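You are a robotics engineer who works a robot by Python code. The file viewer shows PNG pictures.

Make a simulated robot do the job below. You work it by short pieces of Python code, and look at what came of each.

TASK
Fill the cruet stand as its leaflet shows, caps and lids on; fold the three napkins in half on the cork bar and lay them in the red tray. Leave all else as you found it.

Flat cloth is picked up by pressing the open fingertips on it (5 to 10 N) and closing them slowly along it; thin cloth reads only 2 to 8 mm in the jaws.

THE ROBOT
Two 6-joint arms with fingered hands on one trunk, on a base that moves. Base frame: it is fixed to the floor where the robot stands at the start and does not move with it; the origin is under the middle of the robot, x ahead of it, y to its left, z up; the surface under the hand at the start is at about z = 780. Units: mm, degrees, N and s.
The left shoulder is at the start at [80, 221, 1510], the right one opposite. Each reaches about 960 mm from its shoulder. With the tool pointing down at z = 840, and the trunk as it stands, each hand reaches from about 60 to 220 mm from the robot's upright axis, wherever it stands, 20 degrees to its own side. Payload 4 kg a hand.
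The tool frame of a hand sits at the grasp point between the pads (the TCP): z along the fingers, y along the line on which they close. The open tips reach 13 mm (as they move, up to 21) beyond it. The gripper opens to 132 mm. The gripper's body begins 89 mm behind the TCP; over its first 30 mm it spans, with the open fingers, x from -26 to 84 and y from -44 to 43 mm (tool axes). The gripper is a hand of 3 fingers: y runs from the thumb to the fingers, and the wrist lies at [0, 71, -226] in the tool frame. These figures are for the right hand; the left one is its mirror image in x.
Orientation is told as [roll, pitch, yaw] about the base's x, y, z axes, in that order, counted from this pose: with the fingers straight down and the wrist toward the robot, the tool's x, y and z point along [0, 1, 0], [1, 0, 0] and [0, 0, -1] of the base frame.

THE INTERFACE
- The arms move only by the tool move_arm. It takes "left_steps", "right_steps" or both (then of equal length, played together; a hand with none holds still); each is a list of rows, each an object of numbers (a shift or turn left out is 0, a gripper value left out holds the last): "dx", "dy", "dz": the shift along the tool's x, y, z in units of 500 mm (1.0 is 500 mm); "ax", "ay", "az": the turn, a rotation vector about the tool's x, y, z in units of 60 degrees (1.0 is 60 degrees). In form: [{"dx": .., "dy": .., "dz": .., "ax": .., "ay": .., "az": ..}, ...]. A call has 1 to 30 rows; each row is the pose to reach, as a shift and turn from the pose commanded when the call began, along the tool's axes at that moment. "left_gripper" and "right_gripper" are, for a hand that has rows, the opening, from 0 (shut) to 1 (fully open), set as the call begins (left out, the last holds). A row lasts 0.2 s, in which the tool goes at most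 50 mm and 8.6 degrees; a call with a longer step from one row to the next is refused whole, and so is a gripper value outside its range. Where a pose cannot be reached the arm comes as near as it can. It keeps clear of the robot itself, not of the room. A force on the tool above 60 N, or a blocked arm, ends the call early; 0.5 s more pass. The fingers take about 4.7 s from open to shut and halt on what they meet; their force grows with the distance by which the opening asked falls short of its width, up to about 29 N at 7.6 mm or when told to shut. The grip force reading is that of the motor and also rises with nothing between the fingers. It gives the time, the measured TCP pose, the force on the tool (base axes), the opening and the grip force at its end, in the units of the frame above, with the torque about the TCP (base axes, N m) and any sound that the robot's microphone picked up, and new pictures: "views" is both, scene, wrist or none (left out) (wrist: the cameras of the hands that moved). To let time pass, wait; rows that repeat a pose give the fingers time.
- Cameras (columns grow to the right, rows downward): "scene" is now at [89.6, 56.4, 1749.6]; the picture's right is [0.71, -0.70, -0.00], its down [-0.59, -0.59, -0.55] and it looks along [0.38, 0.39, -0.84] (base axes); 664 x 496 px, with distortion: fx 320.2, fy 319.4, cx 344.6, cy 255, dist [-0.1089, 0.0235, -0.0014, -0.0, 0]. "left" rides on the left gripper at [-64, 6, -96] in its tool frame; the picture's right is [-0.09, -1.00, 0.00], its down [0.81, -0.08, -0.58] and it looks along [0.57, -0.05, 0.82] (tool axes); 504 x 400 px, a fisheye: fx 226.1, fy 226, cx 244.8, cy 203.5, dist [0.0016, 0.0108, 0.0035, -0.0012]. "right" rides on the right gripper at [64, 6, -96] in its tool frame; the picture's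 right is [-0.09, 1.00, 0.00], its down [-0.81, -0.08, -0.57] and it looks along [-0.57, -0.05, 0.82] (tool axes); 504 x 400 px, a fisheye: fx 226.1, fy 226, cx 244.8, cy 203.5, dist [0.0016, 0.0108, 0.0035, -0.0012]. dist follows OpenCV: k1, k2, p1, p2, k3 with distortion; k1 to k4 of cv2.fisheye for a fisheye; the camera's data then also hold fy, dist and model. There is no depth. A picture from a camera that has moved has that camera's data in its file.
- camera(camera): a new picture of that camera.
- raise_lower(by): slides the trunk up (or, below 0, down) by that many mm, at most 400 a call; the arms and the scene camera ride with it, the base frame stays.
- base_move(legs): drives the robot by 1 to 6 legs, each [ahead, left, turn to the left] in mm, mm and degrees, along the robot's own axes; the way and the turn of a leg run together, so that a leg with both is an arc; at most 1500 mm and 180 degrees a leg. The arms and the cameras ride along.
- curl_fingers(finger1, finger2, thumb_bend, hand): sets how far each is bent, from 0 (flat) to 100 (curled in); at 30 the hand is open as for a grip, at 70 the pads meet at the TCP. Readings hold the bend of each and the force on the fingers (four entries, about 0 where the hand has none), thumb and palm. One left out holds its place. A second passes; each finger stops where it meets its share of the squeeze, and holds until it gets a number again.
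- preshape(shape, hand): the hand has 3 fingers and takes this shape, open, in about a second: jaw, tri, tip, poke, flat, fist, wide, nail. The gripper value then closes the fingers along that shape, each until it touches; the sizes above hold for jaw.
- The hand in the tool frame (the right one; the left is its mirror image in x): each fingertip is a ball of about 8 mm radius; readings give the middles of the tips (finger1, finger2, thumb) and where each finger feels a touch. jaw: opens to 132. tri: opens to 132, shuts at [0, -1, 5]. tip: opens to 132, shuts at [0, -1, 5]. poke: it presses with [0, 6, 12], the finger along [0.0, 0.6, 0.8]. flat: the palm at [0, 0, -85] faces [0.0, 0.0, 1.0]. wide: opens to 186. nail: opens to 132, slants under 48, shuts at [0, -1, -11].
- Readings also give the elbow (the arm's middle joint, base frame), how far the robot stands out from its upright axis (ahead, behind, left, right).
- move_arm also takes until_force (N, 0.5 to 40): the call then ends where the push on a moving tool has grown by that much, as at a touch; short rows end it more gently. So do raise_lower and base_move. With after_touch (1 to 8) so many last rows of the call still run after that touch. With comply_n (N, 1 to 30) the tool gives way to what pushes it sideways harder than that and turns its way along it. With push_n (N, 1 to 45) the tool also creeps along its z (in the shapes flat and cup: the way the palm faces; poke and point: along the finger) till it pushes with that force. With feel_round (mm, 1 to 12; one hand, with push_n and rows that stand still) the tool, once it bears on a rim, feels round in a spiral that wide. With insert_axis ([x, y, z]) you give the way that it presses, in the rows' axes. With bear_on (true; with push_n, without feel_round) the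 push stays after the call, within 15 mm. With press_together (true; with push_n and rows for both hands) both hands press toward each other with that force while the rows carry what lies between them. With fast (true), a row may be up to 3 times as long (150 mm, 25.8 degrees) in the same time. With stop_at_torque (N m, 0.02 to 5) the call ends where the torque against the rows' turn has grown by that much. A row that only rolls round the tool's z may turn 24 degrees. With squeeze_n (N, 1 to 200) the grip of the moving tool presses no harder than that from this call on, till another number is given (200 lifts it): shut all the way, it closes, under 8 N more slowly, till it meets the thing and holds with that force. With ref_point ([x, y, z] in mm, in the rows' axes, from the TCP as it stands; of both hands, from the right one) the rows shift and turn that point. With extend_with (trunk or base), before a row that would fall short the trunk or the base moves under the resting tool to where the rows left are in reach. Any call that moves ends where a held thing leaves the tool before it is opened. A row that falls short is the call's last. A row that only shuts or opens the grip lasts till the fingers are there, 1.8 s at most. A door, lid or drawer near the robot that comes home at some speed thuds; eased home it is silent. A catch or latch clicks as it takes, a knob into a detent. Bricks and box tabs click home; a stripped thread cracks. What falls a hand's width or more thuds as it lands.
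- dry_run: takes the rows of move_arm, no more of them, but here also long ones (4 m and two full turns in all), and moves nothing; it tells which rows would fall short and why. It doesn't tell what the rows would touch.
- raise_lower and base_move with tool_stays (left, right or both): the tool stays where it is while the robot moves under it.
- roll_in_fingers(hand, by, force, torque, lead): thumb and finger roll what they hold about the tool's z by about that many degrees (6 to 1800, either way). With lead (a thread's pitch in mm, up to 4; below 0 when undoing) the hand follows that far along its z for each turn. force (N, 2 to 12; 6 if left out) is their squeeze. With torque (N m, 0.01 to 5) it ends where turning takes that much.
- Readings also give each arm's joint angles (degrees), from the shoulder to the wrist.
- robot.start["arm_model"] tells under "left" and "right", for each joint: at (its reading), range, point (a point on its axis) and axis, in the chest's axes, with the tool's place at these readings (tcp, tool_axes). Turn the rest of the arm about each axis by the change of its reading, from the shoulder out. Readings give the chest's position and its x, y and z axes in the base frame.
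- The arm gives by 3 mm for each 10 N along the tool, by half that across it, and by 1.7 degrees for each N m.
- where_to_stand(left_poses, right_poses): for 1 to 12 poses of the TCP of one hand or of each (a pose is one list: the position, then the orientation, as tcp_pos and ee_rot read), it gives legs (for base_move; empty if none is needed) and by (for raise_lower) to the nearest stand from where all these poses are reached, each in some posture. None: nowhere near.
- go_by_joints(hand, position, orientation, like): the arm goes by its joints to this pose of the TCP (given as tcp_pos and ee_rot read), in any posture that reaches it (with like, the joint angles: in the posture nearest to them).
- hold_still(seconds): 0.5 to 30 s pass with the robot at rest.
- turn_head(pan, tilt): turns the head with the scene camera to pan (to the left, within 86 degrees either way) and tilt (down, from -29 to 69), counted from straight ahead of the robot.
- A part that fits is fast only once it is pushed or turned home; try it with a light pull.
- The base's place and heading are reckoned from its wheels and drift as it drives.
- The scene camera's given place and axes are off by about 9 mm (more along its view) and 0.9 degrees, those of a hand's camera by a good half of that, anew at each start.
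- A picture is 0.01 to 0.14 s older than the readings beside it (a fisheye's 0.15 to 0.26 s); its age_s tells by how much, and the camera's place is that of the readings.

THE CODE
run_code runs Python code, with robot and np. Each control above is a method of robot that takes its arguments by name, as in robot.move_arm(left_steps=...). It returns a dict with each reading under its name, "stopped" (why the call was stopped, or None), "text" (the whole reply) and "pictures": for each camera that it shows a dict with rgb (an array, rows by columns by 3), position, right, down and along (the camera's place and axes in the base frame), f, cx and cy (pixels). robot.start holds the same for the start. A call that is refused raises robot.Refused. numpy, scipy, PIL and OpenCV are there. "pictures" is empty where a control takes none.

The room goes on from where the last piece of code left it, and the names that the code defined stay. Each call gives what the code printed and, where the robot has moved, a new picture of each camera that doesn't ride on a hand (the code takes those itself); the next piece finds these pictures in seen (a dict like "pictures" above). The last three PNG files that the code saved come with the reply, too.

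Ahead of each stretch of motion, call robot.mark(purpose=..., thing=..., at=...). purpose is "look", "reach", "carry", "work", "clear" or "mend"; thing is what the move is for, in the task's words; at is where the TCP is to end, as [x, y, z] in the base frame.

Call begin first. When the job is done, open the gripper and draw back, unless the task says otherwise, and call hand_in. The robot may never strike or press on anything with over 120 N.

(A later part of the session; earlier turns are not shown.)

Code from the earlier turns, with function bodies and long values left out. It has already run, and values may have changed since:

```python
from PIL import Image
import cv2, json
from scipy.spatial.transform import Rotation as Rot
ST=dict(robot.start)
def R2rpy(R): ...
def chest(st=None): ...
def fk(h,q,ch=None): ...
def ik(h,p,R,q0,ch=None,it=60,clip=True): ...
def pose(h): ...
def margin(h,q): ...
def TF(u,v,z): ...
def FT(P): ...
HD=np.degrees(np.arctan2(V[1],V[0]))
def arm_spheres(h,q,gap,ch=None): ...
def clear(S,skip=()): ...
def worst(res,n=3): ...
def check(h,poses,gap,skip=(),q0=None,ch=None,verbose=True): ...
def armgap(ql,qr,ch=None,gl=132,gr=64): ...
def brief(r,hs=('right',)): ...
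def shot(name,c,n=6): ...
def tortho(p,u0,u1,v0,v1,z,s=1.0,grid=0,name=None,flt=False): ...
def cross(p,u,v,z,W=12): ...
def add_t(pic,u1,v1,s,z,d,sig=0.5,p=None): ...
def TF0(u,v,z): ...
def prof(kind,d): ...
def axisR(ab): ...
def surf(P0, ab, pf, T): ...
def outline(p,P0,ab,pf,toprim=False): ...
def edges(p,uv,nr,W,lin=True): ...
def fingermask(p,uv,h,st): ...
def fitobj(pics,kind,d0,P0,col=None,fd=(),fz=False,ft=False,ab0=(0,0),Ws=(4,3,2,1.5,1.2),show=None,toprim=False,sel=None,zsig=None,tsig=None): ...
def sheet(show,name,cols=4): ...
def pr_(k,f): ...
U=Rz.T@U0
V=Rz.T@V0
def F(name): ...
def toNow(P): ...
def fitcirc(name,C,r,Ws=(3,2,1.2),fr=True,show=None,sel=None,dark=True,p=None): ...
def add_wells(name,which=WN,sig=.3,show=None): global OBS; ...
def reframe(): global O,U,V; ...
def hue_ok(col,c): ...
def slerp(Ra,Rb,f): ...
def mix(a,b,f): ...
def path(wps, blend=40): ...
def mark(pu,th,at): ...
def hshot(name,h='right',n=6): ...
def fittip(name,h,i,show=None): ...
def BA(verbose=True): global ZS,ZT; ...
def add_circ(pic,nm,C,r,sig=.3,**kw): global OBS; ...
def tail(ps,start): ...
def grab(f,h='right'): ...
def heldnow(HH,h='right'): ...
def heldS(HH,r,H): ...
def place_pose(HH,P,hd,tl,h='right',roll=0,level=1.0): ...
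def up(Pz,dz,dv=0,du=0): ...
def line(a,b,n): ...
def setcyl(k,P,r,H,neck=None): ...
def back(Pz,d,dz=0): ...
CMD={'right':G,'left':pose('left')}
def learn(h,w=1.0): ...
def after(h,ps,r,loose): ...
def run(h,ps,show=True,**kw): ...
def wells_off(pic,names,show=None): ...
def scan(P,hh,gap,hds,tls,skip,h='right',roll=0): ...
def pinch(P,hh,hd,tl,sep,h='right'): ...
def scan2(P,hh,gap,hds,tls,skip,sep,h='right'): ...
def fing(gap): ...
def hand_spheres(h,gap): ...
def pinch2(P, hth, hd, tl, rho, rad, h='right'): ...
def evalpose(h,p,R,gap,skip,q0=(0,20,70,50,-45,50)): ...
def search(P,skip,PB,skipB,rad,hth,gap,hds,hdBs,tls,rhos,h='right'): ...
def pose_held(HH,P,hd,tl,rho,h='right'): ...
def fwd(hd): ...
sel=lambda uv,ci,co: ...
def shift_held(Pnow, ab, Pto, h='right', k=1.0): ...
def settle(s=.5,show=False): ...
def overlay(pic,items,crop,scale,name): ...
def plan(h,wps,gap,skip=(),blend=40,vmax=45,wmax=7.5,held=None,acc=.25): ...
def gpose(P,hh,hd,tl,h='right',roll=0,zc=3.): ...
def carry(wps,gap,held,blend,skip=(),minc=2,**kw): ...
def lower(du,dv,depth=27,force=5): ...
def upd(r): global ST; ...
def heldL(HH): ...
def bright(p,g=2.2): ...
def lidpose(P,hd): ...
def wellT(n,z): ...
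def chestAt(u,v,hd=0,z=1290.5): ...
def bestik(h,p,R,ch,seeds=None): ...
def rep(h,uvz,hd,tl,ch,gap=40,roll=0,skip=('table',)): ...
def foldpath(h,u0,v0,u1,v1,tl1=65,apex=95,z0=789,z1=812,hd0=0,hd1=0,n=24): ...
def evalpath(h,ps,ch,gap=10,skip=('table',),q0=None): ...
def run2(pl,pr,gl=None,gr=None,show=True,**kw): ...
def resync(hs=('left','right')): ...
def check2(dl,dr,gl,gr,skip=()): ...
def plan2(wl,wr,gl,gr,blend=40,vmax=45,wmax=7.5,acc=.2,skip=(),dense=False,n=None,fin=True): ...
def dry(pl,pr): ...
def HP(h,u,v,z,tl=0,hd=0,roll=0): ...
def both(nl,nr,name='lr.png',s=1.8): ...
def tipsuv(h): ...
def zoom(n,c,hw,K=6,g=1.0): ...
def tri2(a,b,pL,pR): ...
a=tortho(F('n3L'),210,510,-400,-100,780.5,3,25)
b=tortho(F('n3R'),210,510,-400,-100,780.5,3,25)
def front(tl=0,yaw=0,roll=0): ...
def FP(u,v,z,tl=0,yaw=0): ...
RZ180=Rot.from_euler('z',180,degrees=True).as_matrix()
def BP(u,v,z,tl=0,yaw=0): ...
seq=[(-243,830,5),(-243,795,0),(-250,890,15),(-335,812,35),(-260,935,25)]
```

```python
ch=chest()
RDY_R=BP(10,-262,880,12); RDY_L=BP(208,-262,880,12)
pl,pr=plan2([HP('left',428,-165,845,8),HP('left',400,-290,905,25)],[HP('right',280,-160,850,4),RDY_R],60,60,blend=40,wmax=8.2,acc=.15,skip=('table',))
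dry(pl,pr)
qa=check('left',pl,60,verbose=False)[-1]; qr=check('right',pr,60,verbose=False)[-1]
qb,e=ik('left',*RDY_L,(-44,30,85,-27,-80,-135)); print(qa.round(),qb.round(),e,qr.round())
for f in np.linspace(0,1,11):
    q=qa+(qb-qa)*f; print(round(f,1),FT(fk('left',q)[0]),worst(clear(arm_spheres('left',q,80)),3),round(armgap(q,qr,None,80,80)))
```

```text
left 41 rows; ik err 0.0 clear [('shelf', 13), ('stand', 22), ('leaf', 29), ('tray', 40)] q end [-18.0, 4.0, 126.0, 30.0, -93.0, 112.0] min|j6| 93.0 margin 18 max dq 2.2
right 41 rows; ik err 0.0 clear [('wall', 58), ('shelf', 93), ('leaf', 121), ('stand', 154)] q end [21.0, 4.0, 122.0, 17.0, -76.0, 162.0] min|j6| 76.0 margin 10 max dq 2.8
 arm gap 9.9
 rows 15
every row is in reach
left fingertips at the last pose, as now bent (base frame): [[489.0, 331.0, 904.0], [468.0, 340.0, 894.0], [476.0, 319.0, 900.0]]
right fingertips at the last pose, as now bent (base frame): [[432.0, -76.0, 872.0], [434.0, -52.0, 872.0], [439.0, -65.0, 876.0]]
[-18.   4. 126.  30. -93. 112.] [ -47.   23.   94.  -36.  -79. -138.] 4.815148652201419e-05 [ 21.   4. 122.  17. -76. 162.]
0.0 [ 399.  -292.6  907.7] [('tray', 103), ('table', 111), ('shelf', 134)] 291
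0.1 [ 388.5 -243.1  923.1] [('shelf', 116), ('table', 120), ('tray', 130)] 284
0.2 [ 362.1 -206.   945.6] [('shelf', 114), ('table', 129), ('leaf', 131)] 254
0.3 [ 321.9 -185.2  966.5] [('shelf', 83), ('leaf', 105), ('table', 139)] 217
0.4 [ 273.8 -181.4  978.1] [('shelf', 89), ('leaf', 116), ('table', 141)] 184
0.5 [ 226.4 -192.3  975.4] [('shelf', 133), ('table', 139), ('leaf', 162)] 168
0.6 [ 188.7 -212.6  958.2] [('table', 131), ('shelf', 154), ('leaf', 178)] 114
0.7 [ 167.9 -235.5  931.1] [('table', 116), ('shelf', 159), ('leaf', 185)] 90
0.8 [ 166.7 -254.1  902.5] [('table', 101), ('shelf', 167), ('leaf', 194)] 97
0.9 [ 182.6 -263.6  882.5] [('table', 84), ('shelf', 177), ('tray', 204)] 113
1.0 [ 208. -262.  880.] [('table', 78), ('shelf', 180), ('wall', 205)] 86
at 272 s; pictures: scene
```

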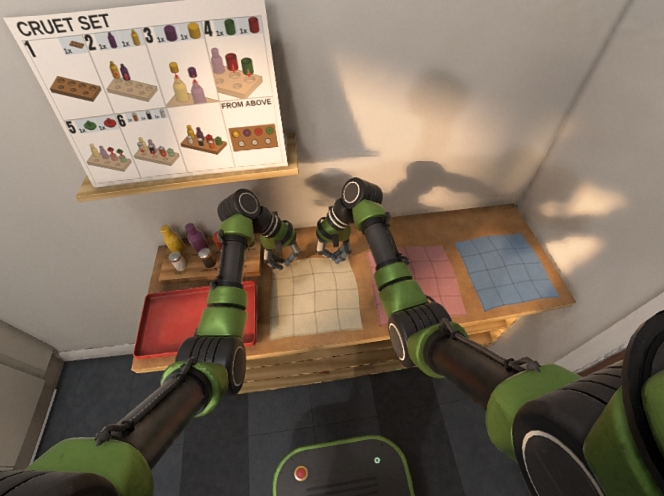

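```python
mark('mend','cream napkin',TF(260,-248,795))
r=run2(pl,pr,gl=80,gr=80)
like=[qb[0],qb[1],0,qb[2],qb[3],qb[4],qb[5]]
r=upd(robot.go_by_joints(hand='left',position=RDY_L[0].tolist(),orientation=R2rpy(RDY_L[1]).tolist(),like=[float(x) for x in like])); brief(r,('left','right'))
```

```text
t=275.7 stopped=None
 left: uvz [ 401.2 -289.8  904.1] rot [-24.8, 0.1, 80.3] F [0.2, -0.2, -1.4] M [-0.04, -0.11, 0.02] gap 81.3 grip 0.1 tips [[-12.2, 47.9, 6.2], [12.1, 48.7, 5.3], [0.5, -49.6, 4.9]] ff [0.0, 0.1, 0.1, 0.1, 0.0, 0.0] q [-18.0, 3.8, 0.0, 126.1, 30.8, -93.2, 111.3]
 right: uvz [  10.1 -261.6  877.3] rot [-0.1, 11.8, 170.5] F [0.8, -0.2, 0.3] M [0.02, 0.14, 0.0] gap 81.8 grip 0.0 tips [[12.5, 48.1, 4.0], [-12.0, 48.5, 5.1], [0.2, -49.3, 5.2]] ff [0.0, 0.1, 0.0, 0.1, 0.0, 0.1] q [20.9, 3.8, 0.0, 121.3, 17.2, -75.9, 162.2] 
 ["left joints allow a turn about the tool's z of: [30.0, -60.0]", "right joints allow a turn about the tool's z of: [0.0, -70.0]"]
 cmd left [ 400.5 -289.9  904.8] [-25.    0.   80.3]
 cmd right [   9.9 -261.5  878.4] [-1.000e-01  1.190e+01  1.704e+02]
t=280.9 stopped=None
 left: uvz [ 207.7 -262.2  880. ] rot [0.0, 11.9, 170.5] F [0.9, -1.0, -0.7] M [0.16, 0.02, 0.07] gap 81.3 grip 0.0 tips [[-12.2, 47.9, 6.2], [12.1, 48.7, 5.3], [0.5, -49.6, 4.9]] ff [0.1, 0.0, 0.0, 0.0, 0.1, 0.0] q [-47.7, 23.3, 0.0, 94.4, -36.6, -79.7, -137.9]
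 right: uvz [   9.7 -261.6  877.1] rot [-0.2, 11.8, 170.5] F [0.9, -0.3, 0.3] M [0.02, 0.16, 0.0] gap 81.8 grip 0.0 tips [[12.5, 48.1, 4.0], [-12.0, 48.5, 5.1], [0.2, -49.3, 5.2]] ff [0.0, 0.0, 0.1, 0.1, 0.1, 0.0] q [20.8, 3.8, 0.0, 121.3, 17.2, -75.9, 162.2] 
 []
at 281 s; pictures: scene
```

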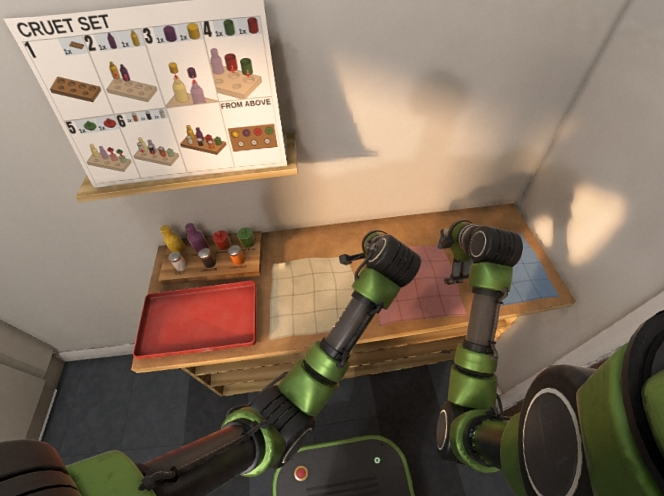

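```python
def drive(du,dv=0,show=True):
    # shift in table axes, and square the heading up to the table
    x,y,h=ST['robot x, y, heading']; d=U*du+V*dv; c,s=np.cos(np.radians(h)),np.sin(np.radians(h))
    r=upd(robot.base_move(legs=[[float(d[0]*c+d[1]*s),float(-d[0]*s+d[1]*c),0]])); settle(); resync()
    if show: print(r['stopped'],'base',FT(np.r_[ST['robot x, y, heading'][:2],0]),ST['robot x, y, heading'][2]-HD); brief(ST,('left','right'))
    return r
drive(250)
shot('S3a','scene',8); hshot('n4R'); hshot('n4L','left'); both('n4L','n4R')
a=tortho(F('n4L'),210,510,-400,-100,780.5,3,25); b=tortho(F('n4R'),210,510,-400,-100,780.5,3,25)
Image.fromarray(np.hstack([a,b])).save('o1.png')
```

```text
None base [ 613. -798.    0.] -0.21261404048148336
t=284.0 stopped=None
 left: uvz [ 459.2 -260.9  879.9] rot [0.1, 12.0, 170.7] F [1.3, -1.3, -0.2] M [0.2, 0.13, 0.07] gap 81.3 grip 0.1 tips [[-12.2, 47.9, 6.2], [12.1, 48.7, 5.3], [0.5, -49.6, 4.9]] ff [0.0, 0.0, 0.0, 0.0, 0.0, 0.0] q [-47.7, 23.3, 0.0, 94.4, -36.7, -79.6, -137.8]
 right: uvz [ 261.1 -259.8  877.1] rot [-0.2, 11.8, 170.7] F [-0.3, -0.6, 0.0] M [0.08, -0.04, 0.03] gap 81.8 grip 0.0 tips [[12.5, 48.1, 4.0], [-12.0, 48.5, 5.1], [0.2, -49.3, 5.2]] ff [0.1, 0.0, 0.1, 0.0, 0.0, 0.0] q [20.8, 3.8, 0.0, 121.3, 17.2, -75.9, 162.2] 
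 []
at 284 s; pictures: scene, lr.png, o1.png
```

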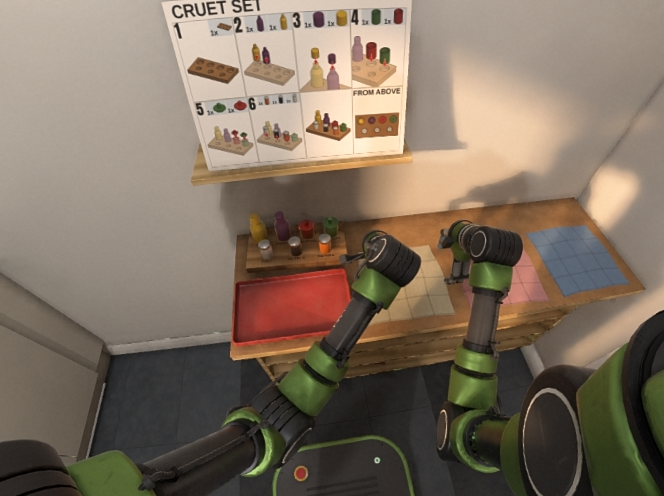

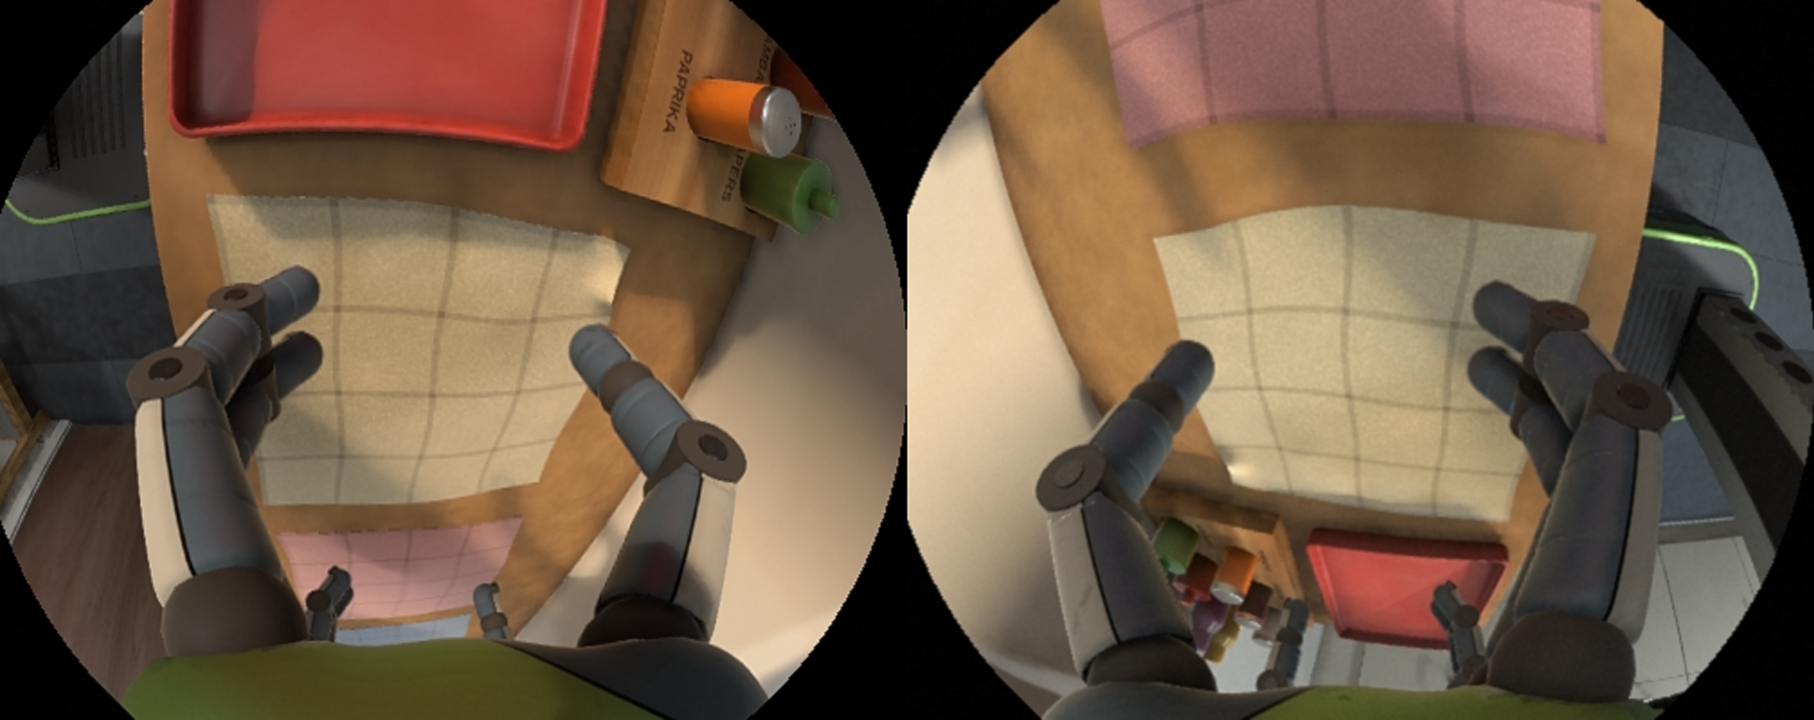

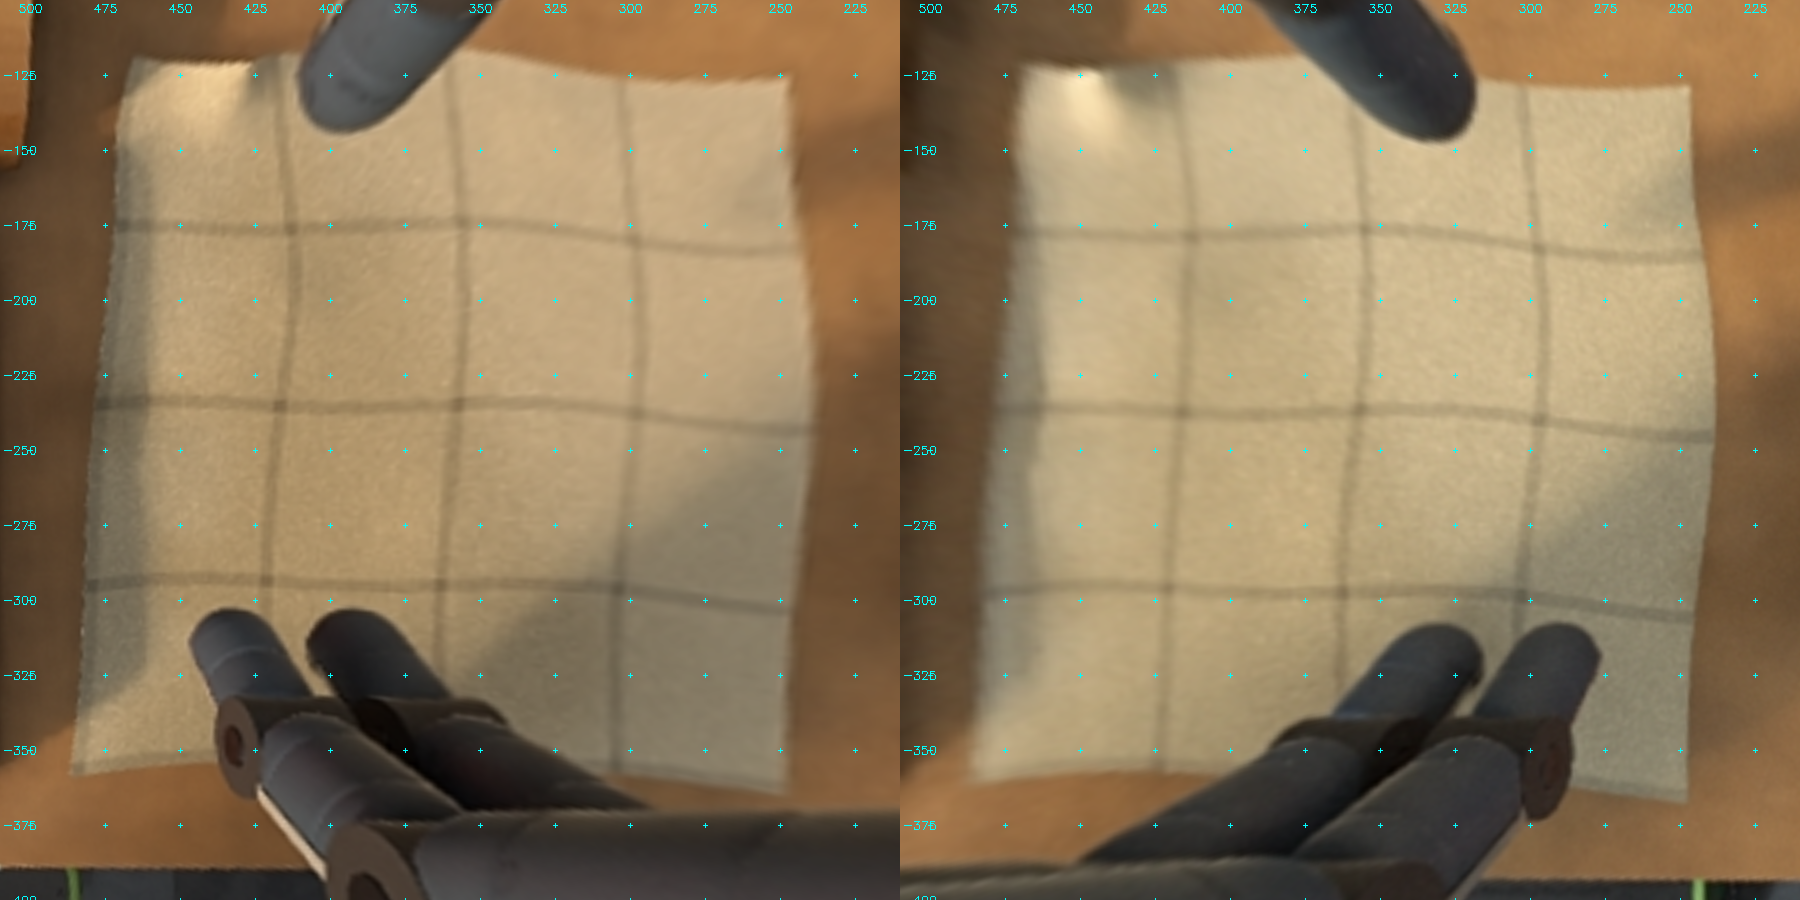

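```python
GL=BP(458,-238.7,801,0,-2); GR=BP(262,-247.5,801,0,-2)
pl,pr=plan2([up(GL,25),GL],[up(GR,25),GR],80,80,blend=20,vmax=35,skip=('table',))
mark('reach','cream napkin',TF(262,-247.5,795))
r=run2(pl,pr,show=False)
mark('work','cream napkin',TF(262,-247.5,795))
a,b=CMD['left'],CMD['right']
r=run2([up(a,-3)]*5,[up(b,-3)]*5,push_n=8.5)
a,b=CMD['left'],CMD['right']
r=run2([a]*7,[b]*7,gl=48,gr=48,push_n=8.5,squeeze_n=15)
print(tipsuv('left'),tipsuv('right'))
settle(); hshot('n5R'); hshot('n5L','left'); both('n5L','n5R')
```

```text
left 11 rows; ik err 0.0 clear [('tray', 35), ('stand', 42), ('pap', 99), ('gjar', 122)] q end [-42.0, 28.0, 77.0, -26.0, -74.0, -139.0] min|j6| 74.0 margin 32 max dq 2.2
right 11 rows; ik err 0.0 clear [('shelf', 158), ('wall', 182), ('leaf', 183), ('tray', 227)] q end [17.0, 8.0, 106.0, 10.0, -75.0, 165.0] min|j6| 75.0 margin 6 max dq 1.8
 arm gap 82.1
 rows 5
t=287.7 stopped=None
 left: uvz [ 457.6 -238.3  794.4] rot [0.0, -0.3, 168.2] F [0.4, 0.1, 8.4] M [0.26, 0.39, -0.01] gap 78.5 grip 0.0 tips [[-11.6, 47.7, 4.6], [12.1, 48.7, 5.3], [0.0, -48.9, 3.5]] ff [0.0, 0.1, 0.0, 0.0, 0.1, 0.0] q [-42.2, 28.4, 0.0, 75.0, -25.6, -72.7, -138.9]
 right: uvz [ 262.4 -247.4  794.1] rot [0.3, -0.3, 168.4] F [-0.8, -2.0, 9.4] M [0.21, 0.29, 0.08] gap 78.3 grip 0.0 tips [[12.5, 48.1, 4.0], [-12.0, 48.5, 5.1], [-0.1, -49.2, 4.0]] ff [0.0, 0.0, 0.1, 0.0, 0.0, 0.0] q [17.3, 7.8, 0.0, 104.8, 9.9, -74.1, 165.1] 
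 ["left joints allow a turn about the tool's z of: [30.0, -110.0]", "right joints allow a turn about the tool's z of: [0.0, -80.0]"]
 cmd left [ 457.6 -238.3  794.4] [ -0.    0.  168.3]
 cmd right [ 262.4 -247.4  794.1] [1.000e-01 1.000e-01 1.683e+02]
t=289.4 stopped=stopped in row 2 (left hand): the held thing left the tool; the commanded pose is now the measured one
 left: uvz [ 457.2 -238.2  795.4] rot [-0.1, -0.6, 168.3] F [-0.2, -0.3, 5.3] M [0.26, 0.26, 0.02] gap 46.9 grip 0.1 tips [[-12.5, 32.8, 6.0], [11.8, 31.5, 6.3], [0.5, -32.8, 4.0]] ff [0.0, 0.0, 0.0, 0.1, 0.1, 0.0] q [-42.3, 28.4, 0.0, 75.4, -25.4, -73.3, -139.0]
 right: uvz [ 262.4 -247.7  793. ] rot [0.2, -0.5, 168.3] F [0.4, -0.6, 0.9] M [0.1, 0.09, 0.02] gap 30.0 grip 15.1 tips [[12.1, 18.5, 2.0], [-12.3, 19.3, 2.5], [-0.2, -11.5, -1.4]] ff [0.0, 0.1, 0.0, 0.1, 0.0, 0.0] q [17.3, 7.7, 0.0, 105.0, 9.9, -74.3, 165.2] 
 ["left joints allow a turn about the tool's z of: [30.0, -110.0]", "right joints allow a turn about the tool's z of: [0.0, -80.0]", 'stopped in row 2 (left hand): the held thing left the tool; the commanded pose is now the measured one']
 cmd left [ 457.2 -238.2  795.4] [-1.000e-01 -6.000e-01  1.683e+02]
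 cmd right [ 262.4 -247.7  793. ] [1.000e-01 1.000e-01 1.683e+02]
[[ 470.8 -270.6  789.8]
 [ 446.5 -270.1  789.4]
 [ 455.7 -205.4  791.1]] [[ 250.9 -266.6  791.2]
 [ 275.3 -266.6  790.6]
 [ 262.2 -236.2  794.3]]
at 290 s; pictures: scene, lr.png
```

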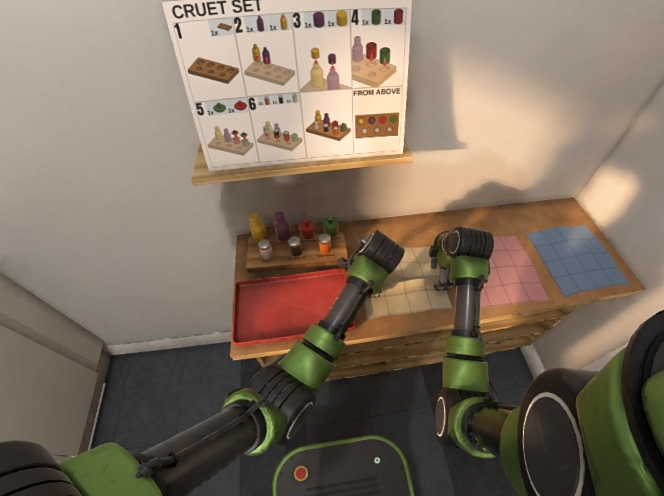

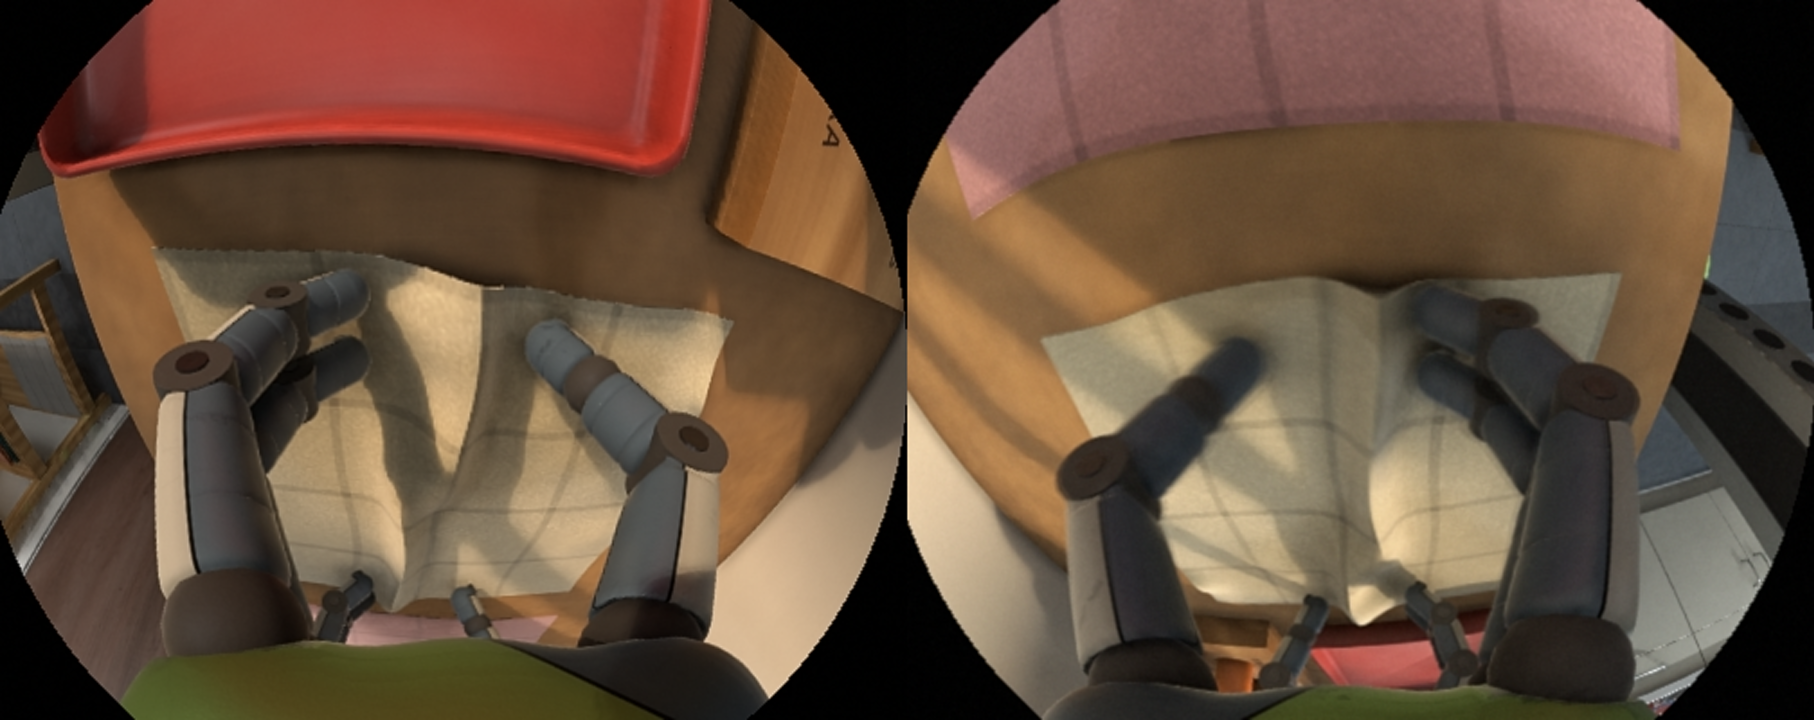

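```python
hshot('n5R'); hshot('n5L','left'); brief(ST,('left','right')); print(tipsuv('left'),tipsuv('right'))
a=tortho(F('n5L'),360,510,-400,-100,780.5,3,25); b=tortho(F('n5R'),210,360,-400,-100,780.5,3,25)
Image.fromarray(np.hstack([a,b])).save('o1.png')
Image.fromarray(np.hstack([zoom('n5L',(235,325),(50,30),9,1.4),zoom('n5R',(255,328),(50,30),9,1.4)])).save('z1.png')
```

```text
t=289.9 stopped=None
 left: uvz [ 457.2 -239.2  795.5] rot [-0.1, -0.6, 168.3] F [-0.5, 0.2, 4.3] M [0.17, 0.22, 0.01] gap 47.9 grip 0.1 tips [[-12.6, 32.3, 5.4], [11.9, 32.0, 4.7], [0.2, -34.2, 4.1]] ff [0.1, 0.1, 0.0, 0.0, 0.0, 0.0] q [-42.3, 28.3, 0.0, 75.4, -25.5, -73.2, -138.9]
 right: uvz [ 262.3 -248.5  794.7] rot [0.2, -0.3, 168.3] F [0.3, -0.4, 2.5] M [0.07, 0.08, -0.01] gap 44.8 grip 0.0 tips [[11.3, 29.7, 5.4], [-11.7, 29.6, 5.1], [-0.3, -30.1, 3.5]] ff [0.0, 0.1, 0.1, 0.0, 0.0, 0.1] q [17.3, 7.6, 0.0, 105.3, 9.9, -74.3, 165.2] 
 []
[[ 470.9 -271.1  790.5]
 [ 446.4 -271.6  791.1]
 [ 456.  -205.1  791. ]] [[ 251.9 -278.6  789.5]
 [ 274.9 -277.8  789.7]
 [ 261.6 -218.4  791. ]]
at 290 s; pictures: o1.png, z1.png
```

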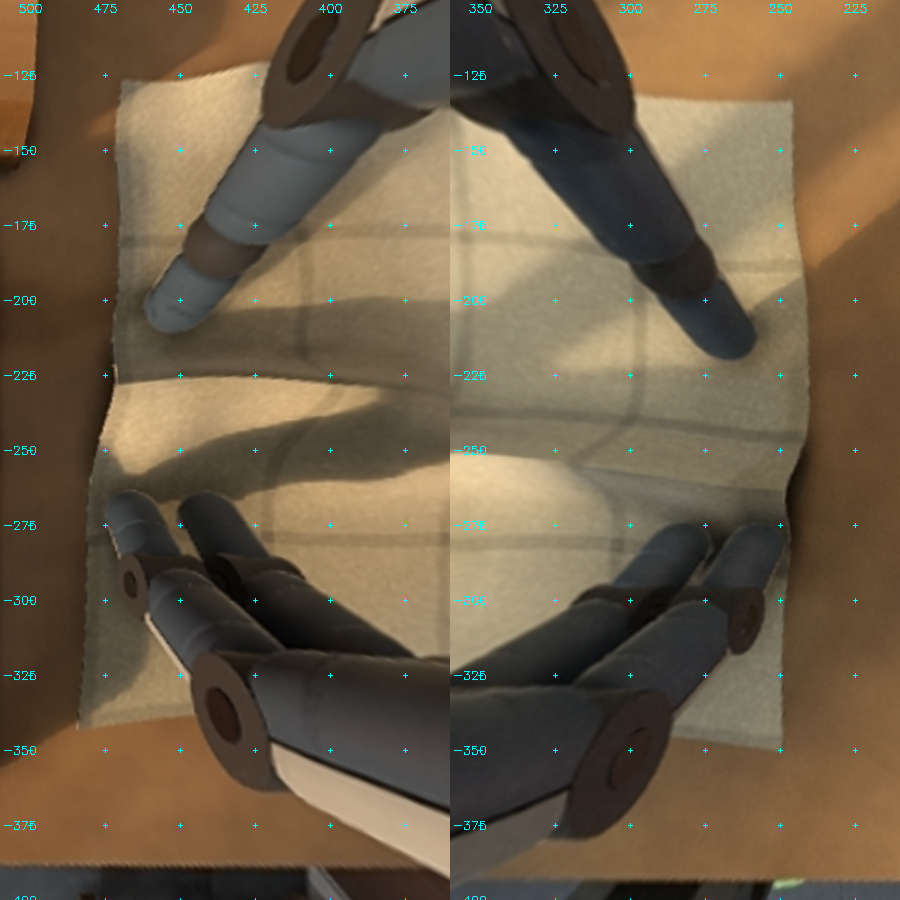

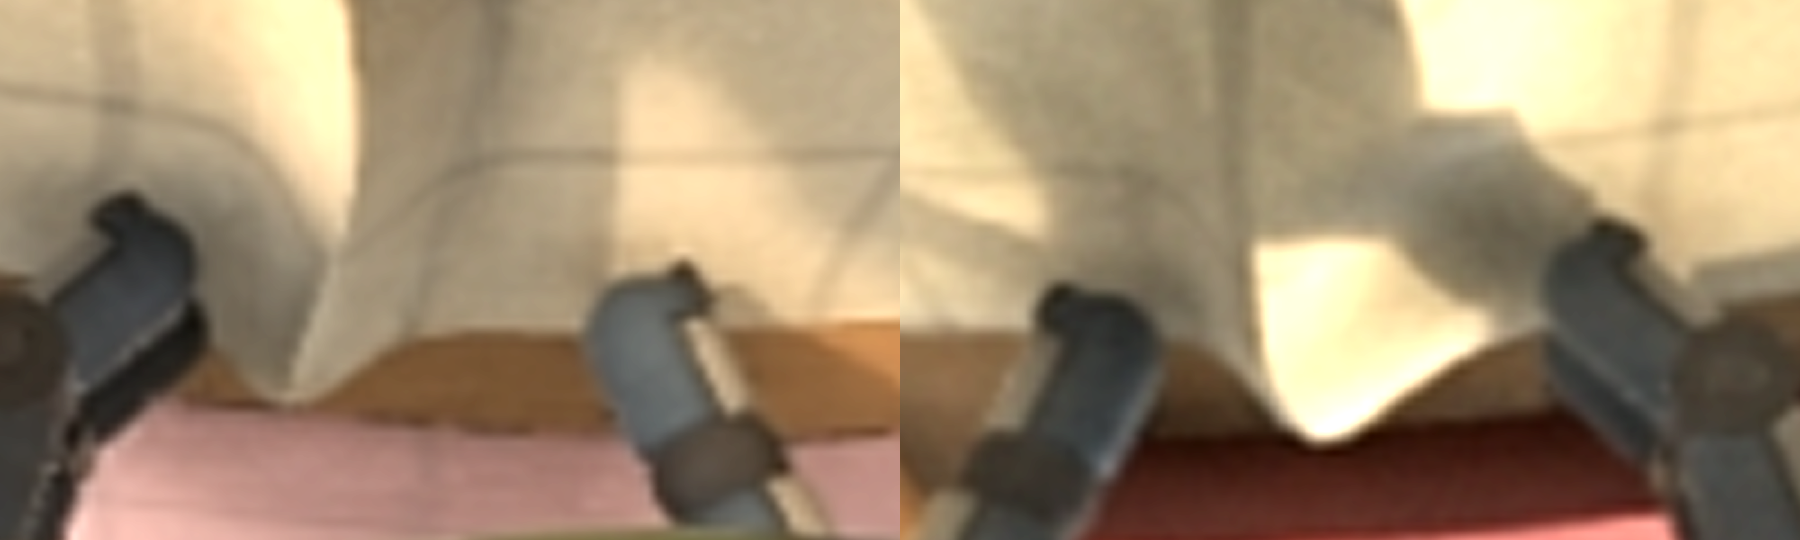

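```python
def flat(h,p=None,yaw=-2): return (CMD[h][0] if p is None else p,front(0,yaw)@RZ180)
def closestep(g,dl,dr,push=6,n=4,sq=15,yaw=-2):
    a,b=flat('left',yaw=yaw),flat('right',yaw=yaw)
    fr=[.45,.8,1]+[1]*(n-3)
    r=run2([up(a,0,dl*f) for f in fr],[up(b,0,dr*f) for f in fr],gl=g,gr=g,push_n=push,squeeze_n=sq,show=False)
    print('t',ST['clock'],r['stopped'])
    for h in('left','right'): print('  ',h,FT(pose(h)[0]),'Fz',ST[h+'_wrist_force'],'gap',ST[h+'_finger_gap'],'grip',ST[h+'_grasp_force'],tipsuv(h)[:,1:].round(0).tolist())
    return r
closestep(32,10,10); closestep(17,10,11)
settle(); hshot('n6R'); hshot('n6L','left'); both('n6L','n6R')
def look(nl,nr,ul=(360,510),ur=(210,360),vv=(-400,-100)):
    a=tortho(F(nl),*ul,*vv,780.5,2.2,25); b=tortho(F(nr),*ur,*vv,780.5,2.2,25); o=np.hstack([a,b])
    z=np.vstack([zoom(nl,(240,320),(55,110/3),9,1.4)[:330*2:2,::2] if False else cv2.resize(zoom(n,(245,322),(55,33),10,1.4),(550,330)) for n in(nl,nr)])
    Image.fromarray(np.hstack([o[:660],z[:o.shape[0]]])).save('o1.png')
look('n6L','n6R'); print(tipsuv('left'),tipsuv('right'))
```

```text
t 292.1 stopped in row 4 (left hand): the held thing left the tool; the commanded pose is now the measured one
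   left [ 456.6 -229.2  795. ] Fz [0.6, -0.2, 4.4] gap 30.4 grip 0.1 [[-250.0, 791.0], [-254.0, 791.0], [-205.0, 791.0]]
   right [ 262.6 -238.9  795.5] Fz [-1.6, -0.1, 1.8] gap 48.0 grip 0.0 [[-270.0, 790.0], [-270.0, 791.0], [-205.0, 790.0]]
t 293.7 None
   left [ 456.8 -220.   795.3] Fz [-3.1, 0.2, 5.1] gap 18.8 grip 0.2 [[-239.0, 790.0], [-236.0, 790.0], [-203.0, 791.0]]
   right [ 261.9 -227.8  795. ] Fz [-2.4, -0.2, 5.3] gap 45.4 grip 0.1 [[-258.0, 790.0], [-259.0, 790.0], [-197.0, 791.0]]
[[ 469.4 -238.2  789.9]
 [ 444.9 -236.7  790.7]
 [ 457.1 -202.6  791.3]] [[ 251.  -257.6  790.7]
 [ 275.  -259.4  790.1]
 [ 260.8 -196.5  790.4]]
at 294 s; pictures: scene, lr.png, o1.png
```

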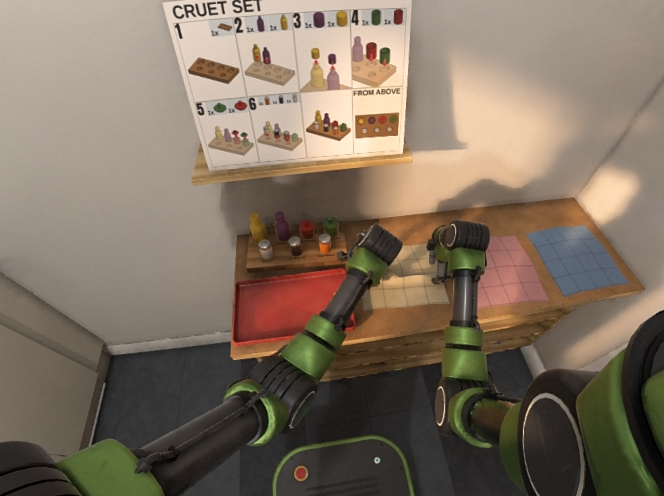

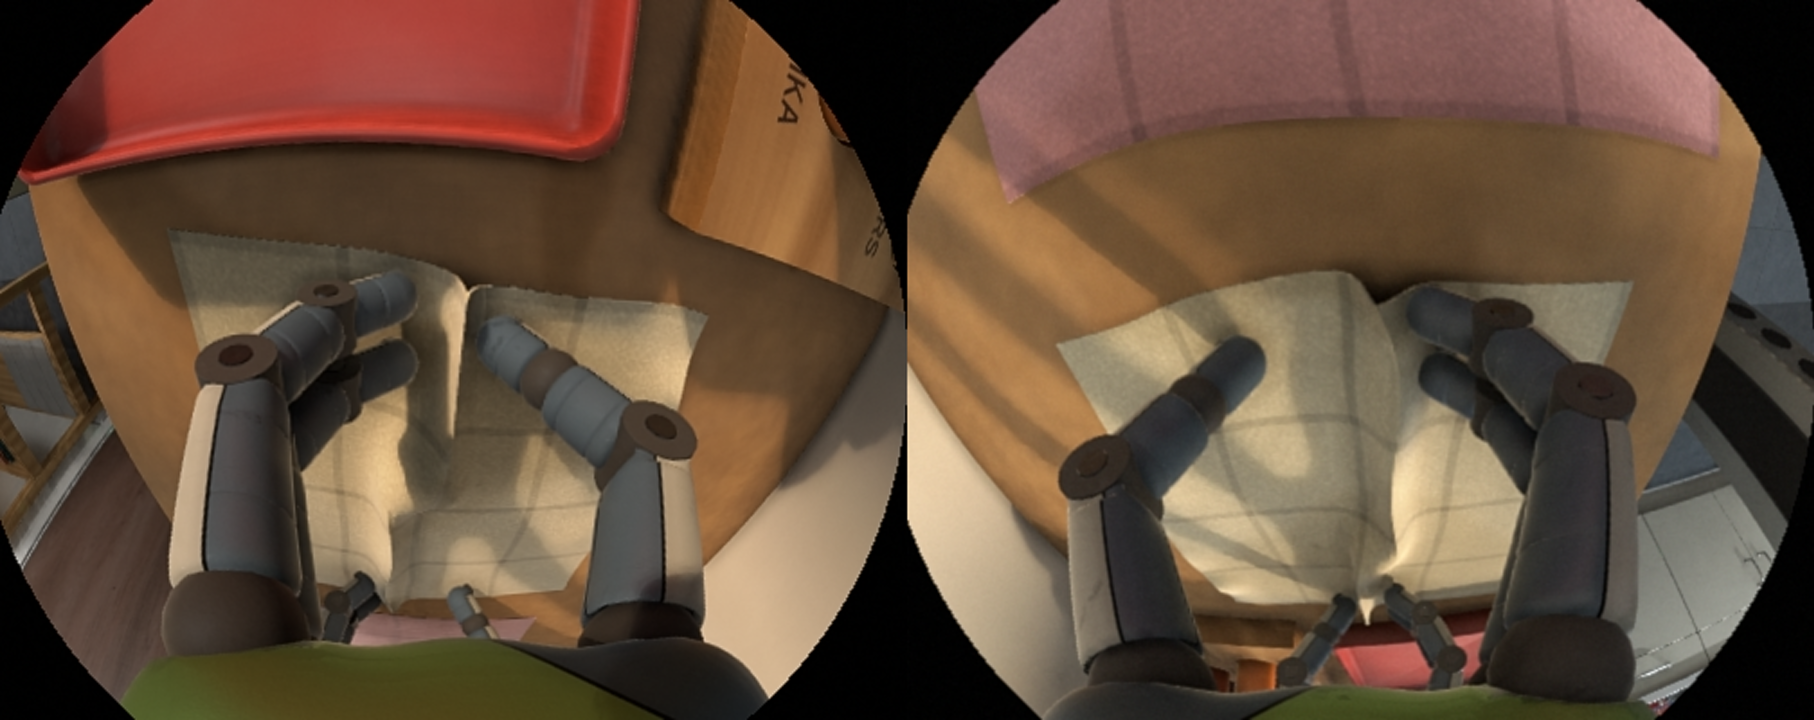

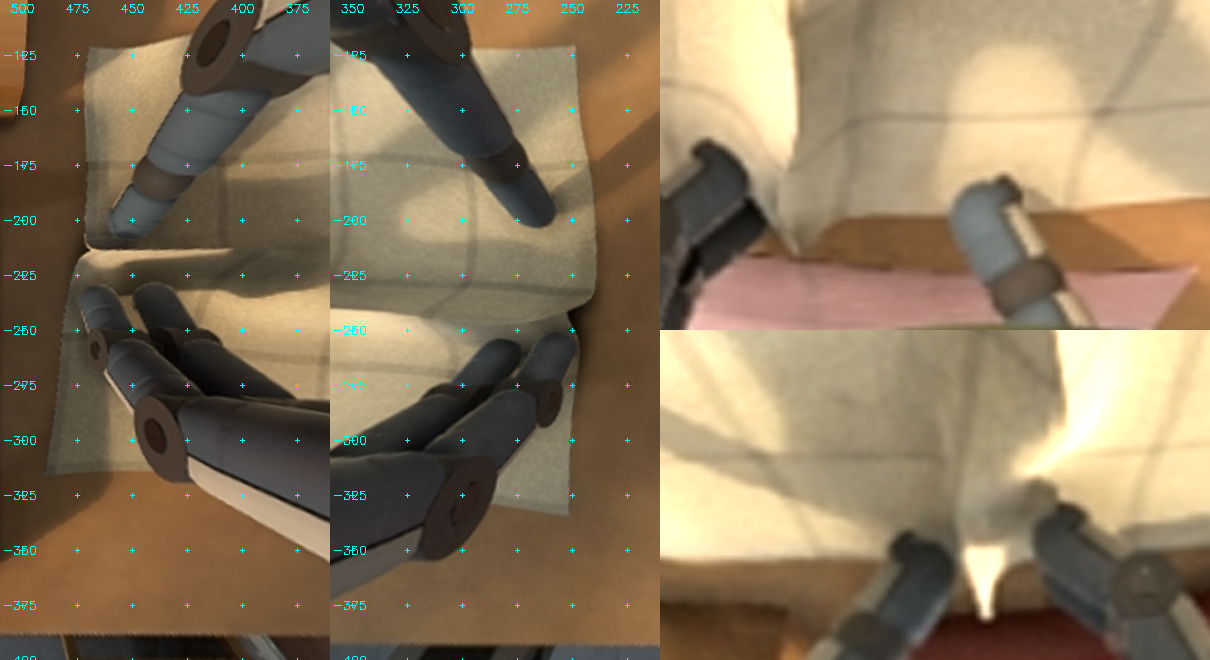

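```python
b=flat('right')
r=run('right',[b],grip=52,show=False); print(ST['right_finger_gap'],ST['right_wrist_force'])
def closeone(h,g,d,push=5.5,n=4,sq=15):
    b=flat(h); fr=[.45,.8,1]+[1]*(n-3)
    r=run(h,[up(b,0,d*f) for f in fr],grip=g,push_n=push,squeeze_n=sq,show=False)
    print('t',ST['clock'],r['stopped']); print('  ',h,FT(pose(h)[0]),'Fz',ST[h+'_wrist_force'],'gap',ST[h+'_finger_gap'],'grip',ST[h+'_grasp_force'],tipsuv(h)[:,1:].round(0).tolist())
closeone('right',32,5)
```

```text
53.1 [-0.4, -0.7, 0.4]
t 297.6 stopped in row 4 (right hand): the held thing left the tool; the commanded pose is now the measured one
   right [ 262.4 -221.   794.6] Fz [1.3, -0.2, 6.0] gap 29.3 grip 0.0 [[-244.0, 789.0], [-243.0, 789.0], [-197.0, 790.0]]
at 298 s; pictures: scene
```

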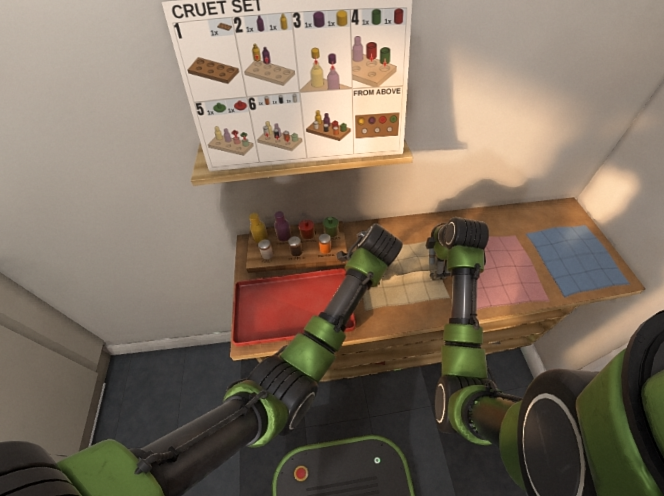

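```python
closeone('right',17,5,push=5)
settle(); hshot('n7R'); hshot('n7L','left'); both('n7L','n7R'); look('n7L','n7R'); print(tipsuv('left'),tipsuv('right'))
```

```text
t 299.5 None
   right [ 262.6 -217.7  793.1] Fz [-0.9, -0.6, 0.7] gap 15.3 grip 2.2 [[-227.0, 790.0], [-232.0, 790.0], [-211.0, 793.0]]
[[ 470.  -236.1  791. ]
 [ 445.5 -236.1  789.1]
 [ 456.9 -202.   792.1]] [[ 251.2 -228.3  789.8]
 [ 275.2 -233.6  789.1]
 [ 262.8 -208.9  791.9]]
at 300 s; pictures: scene, lr.png, o1.png
```

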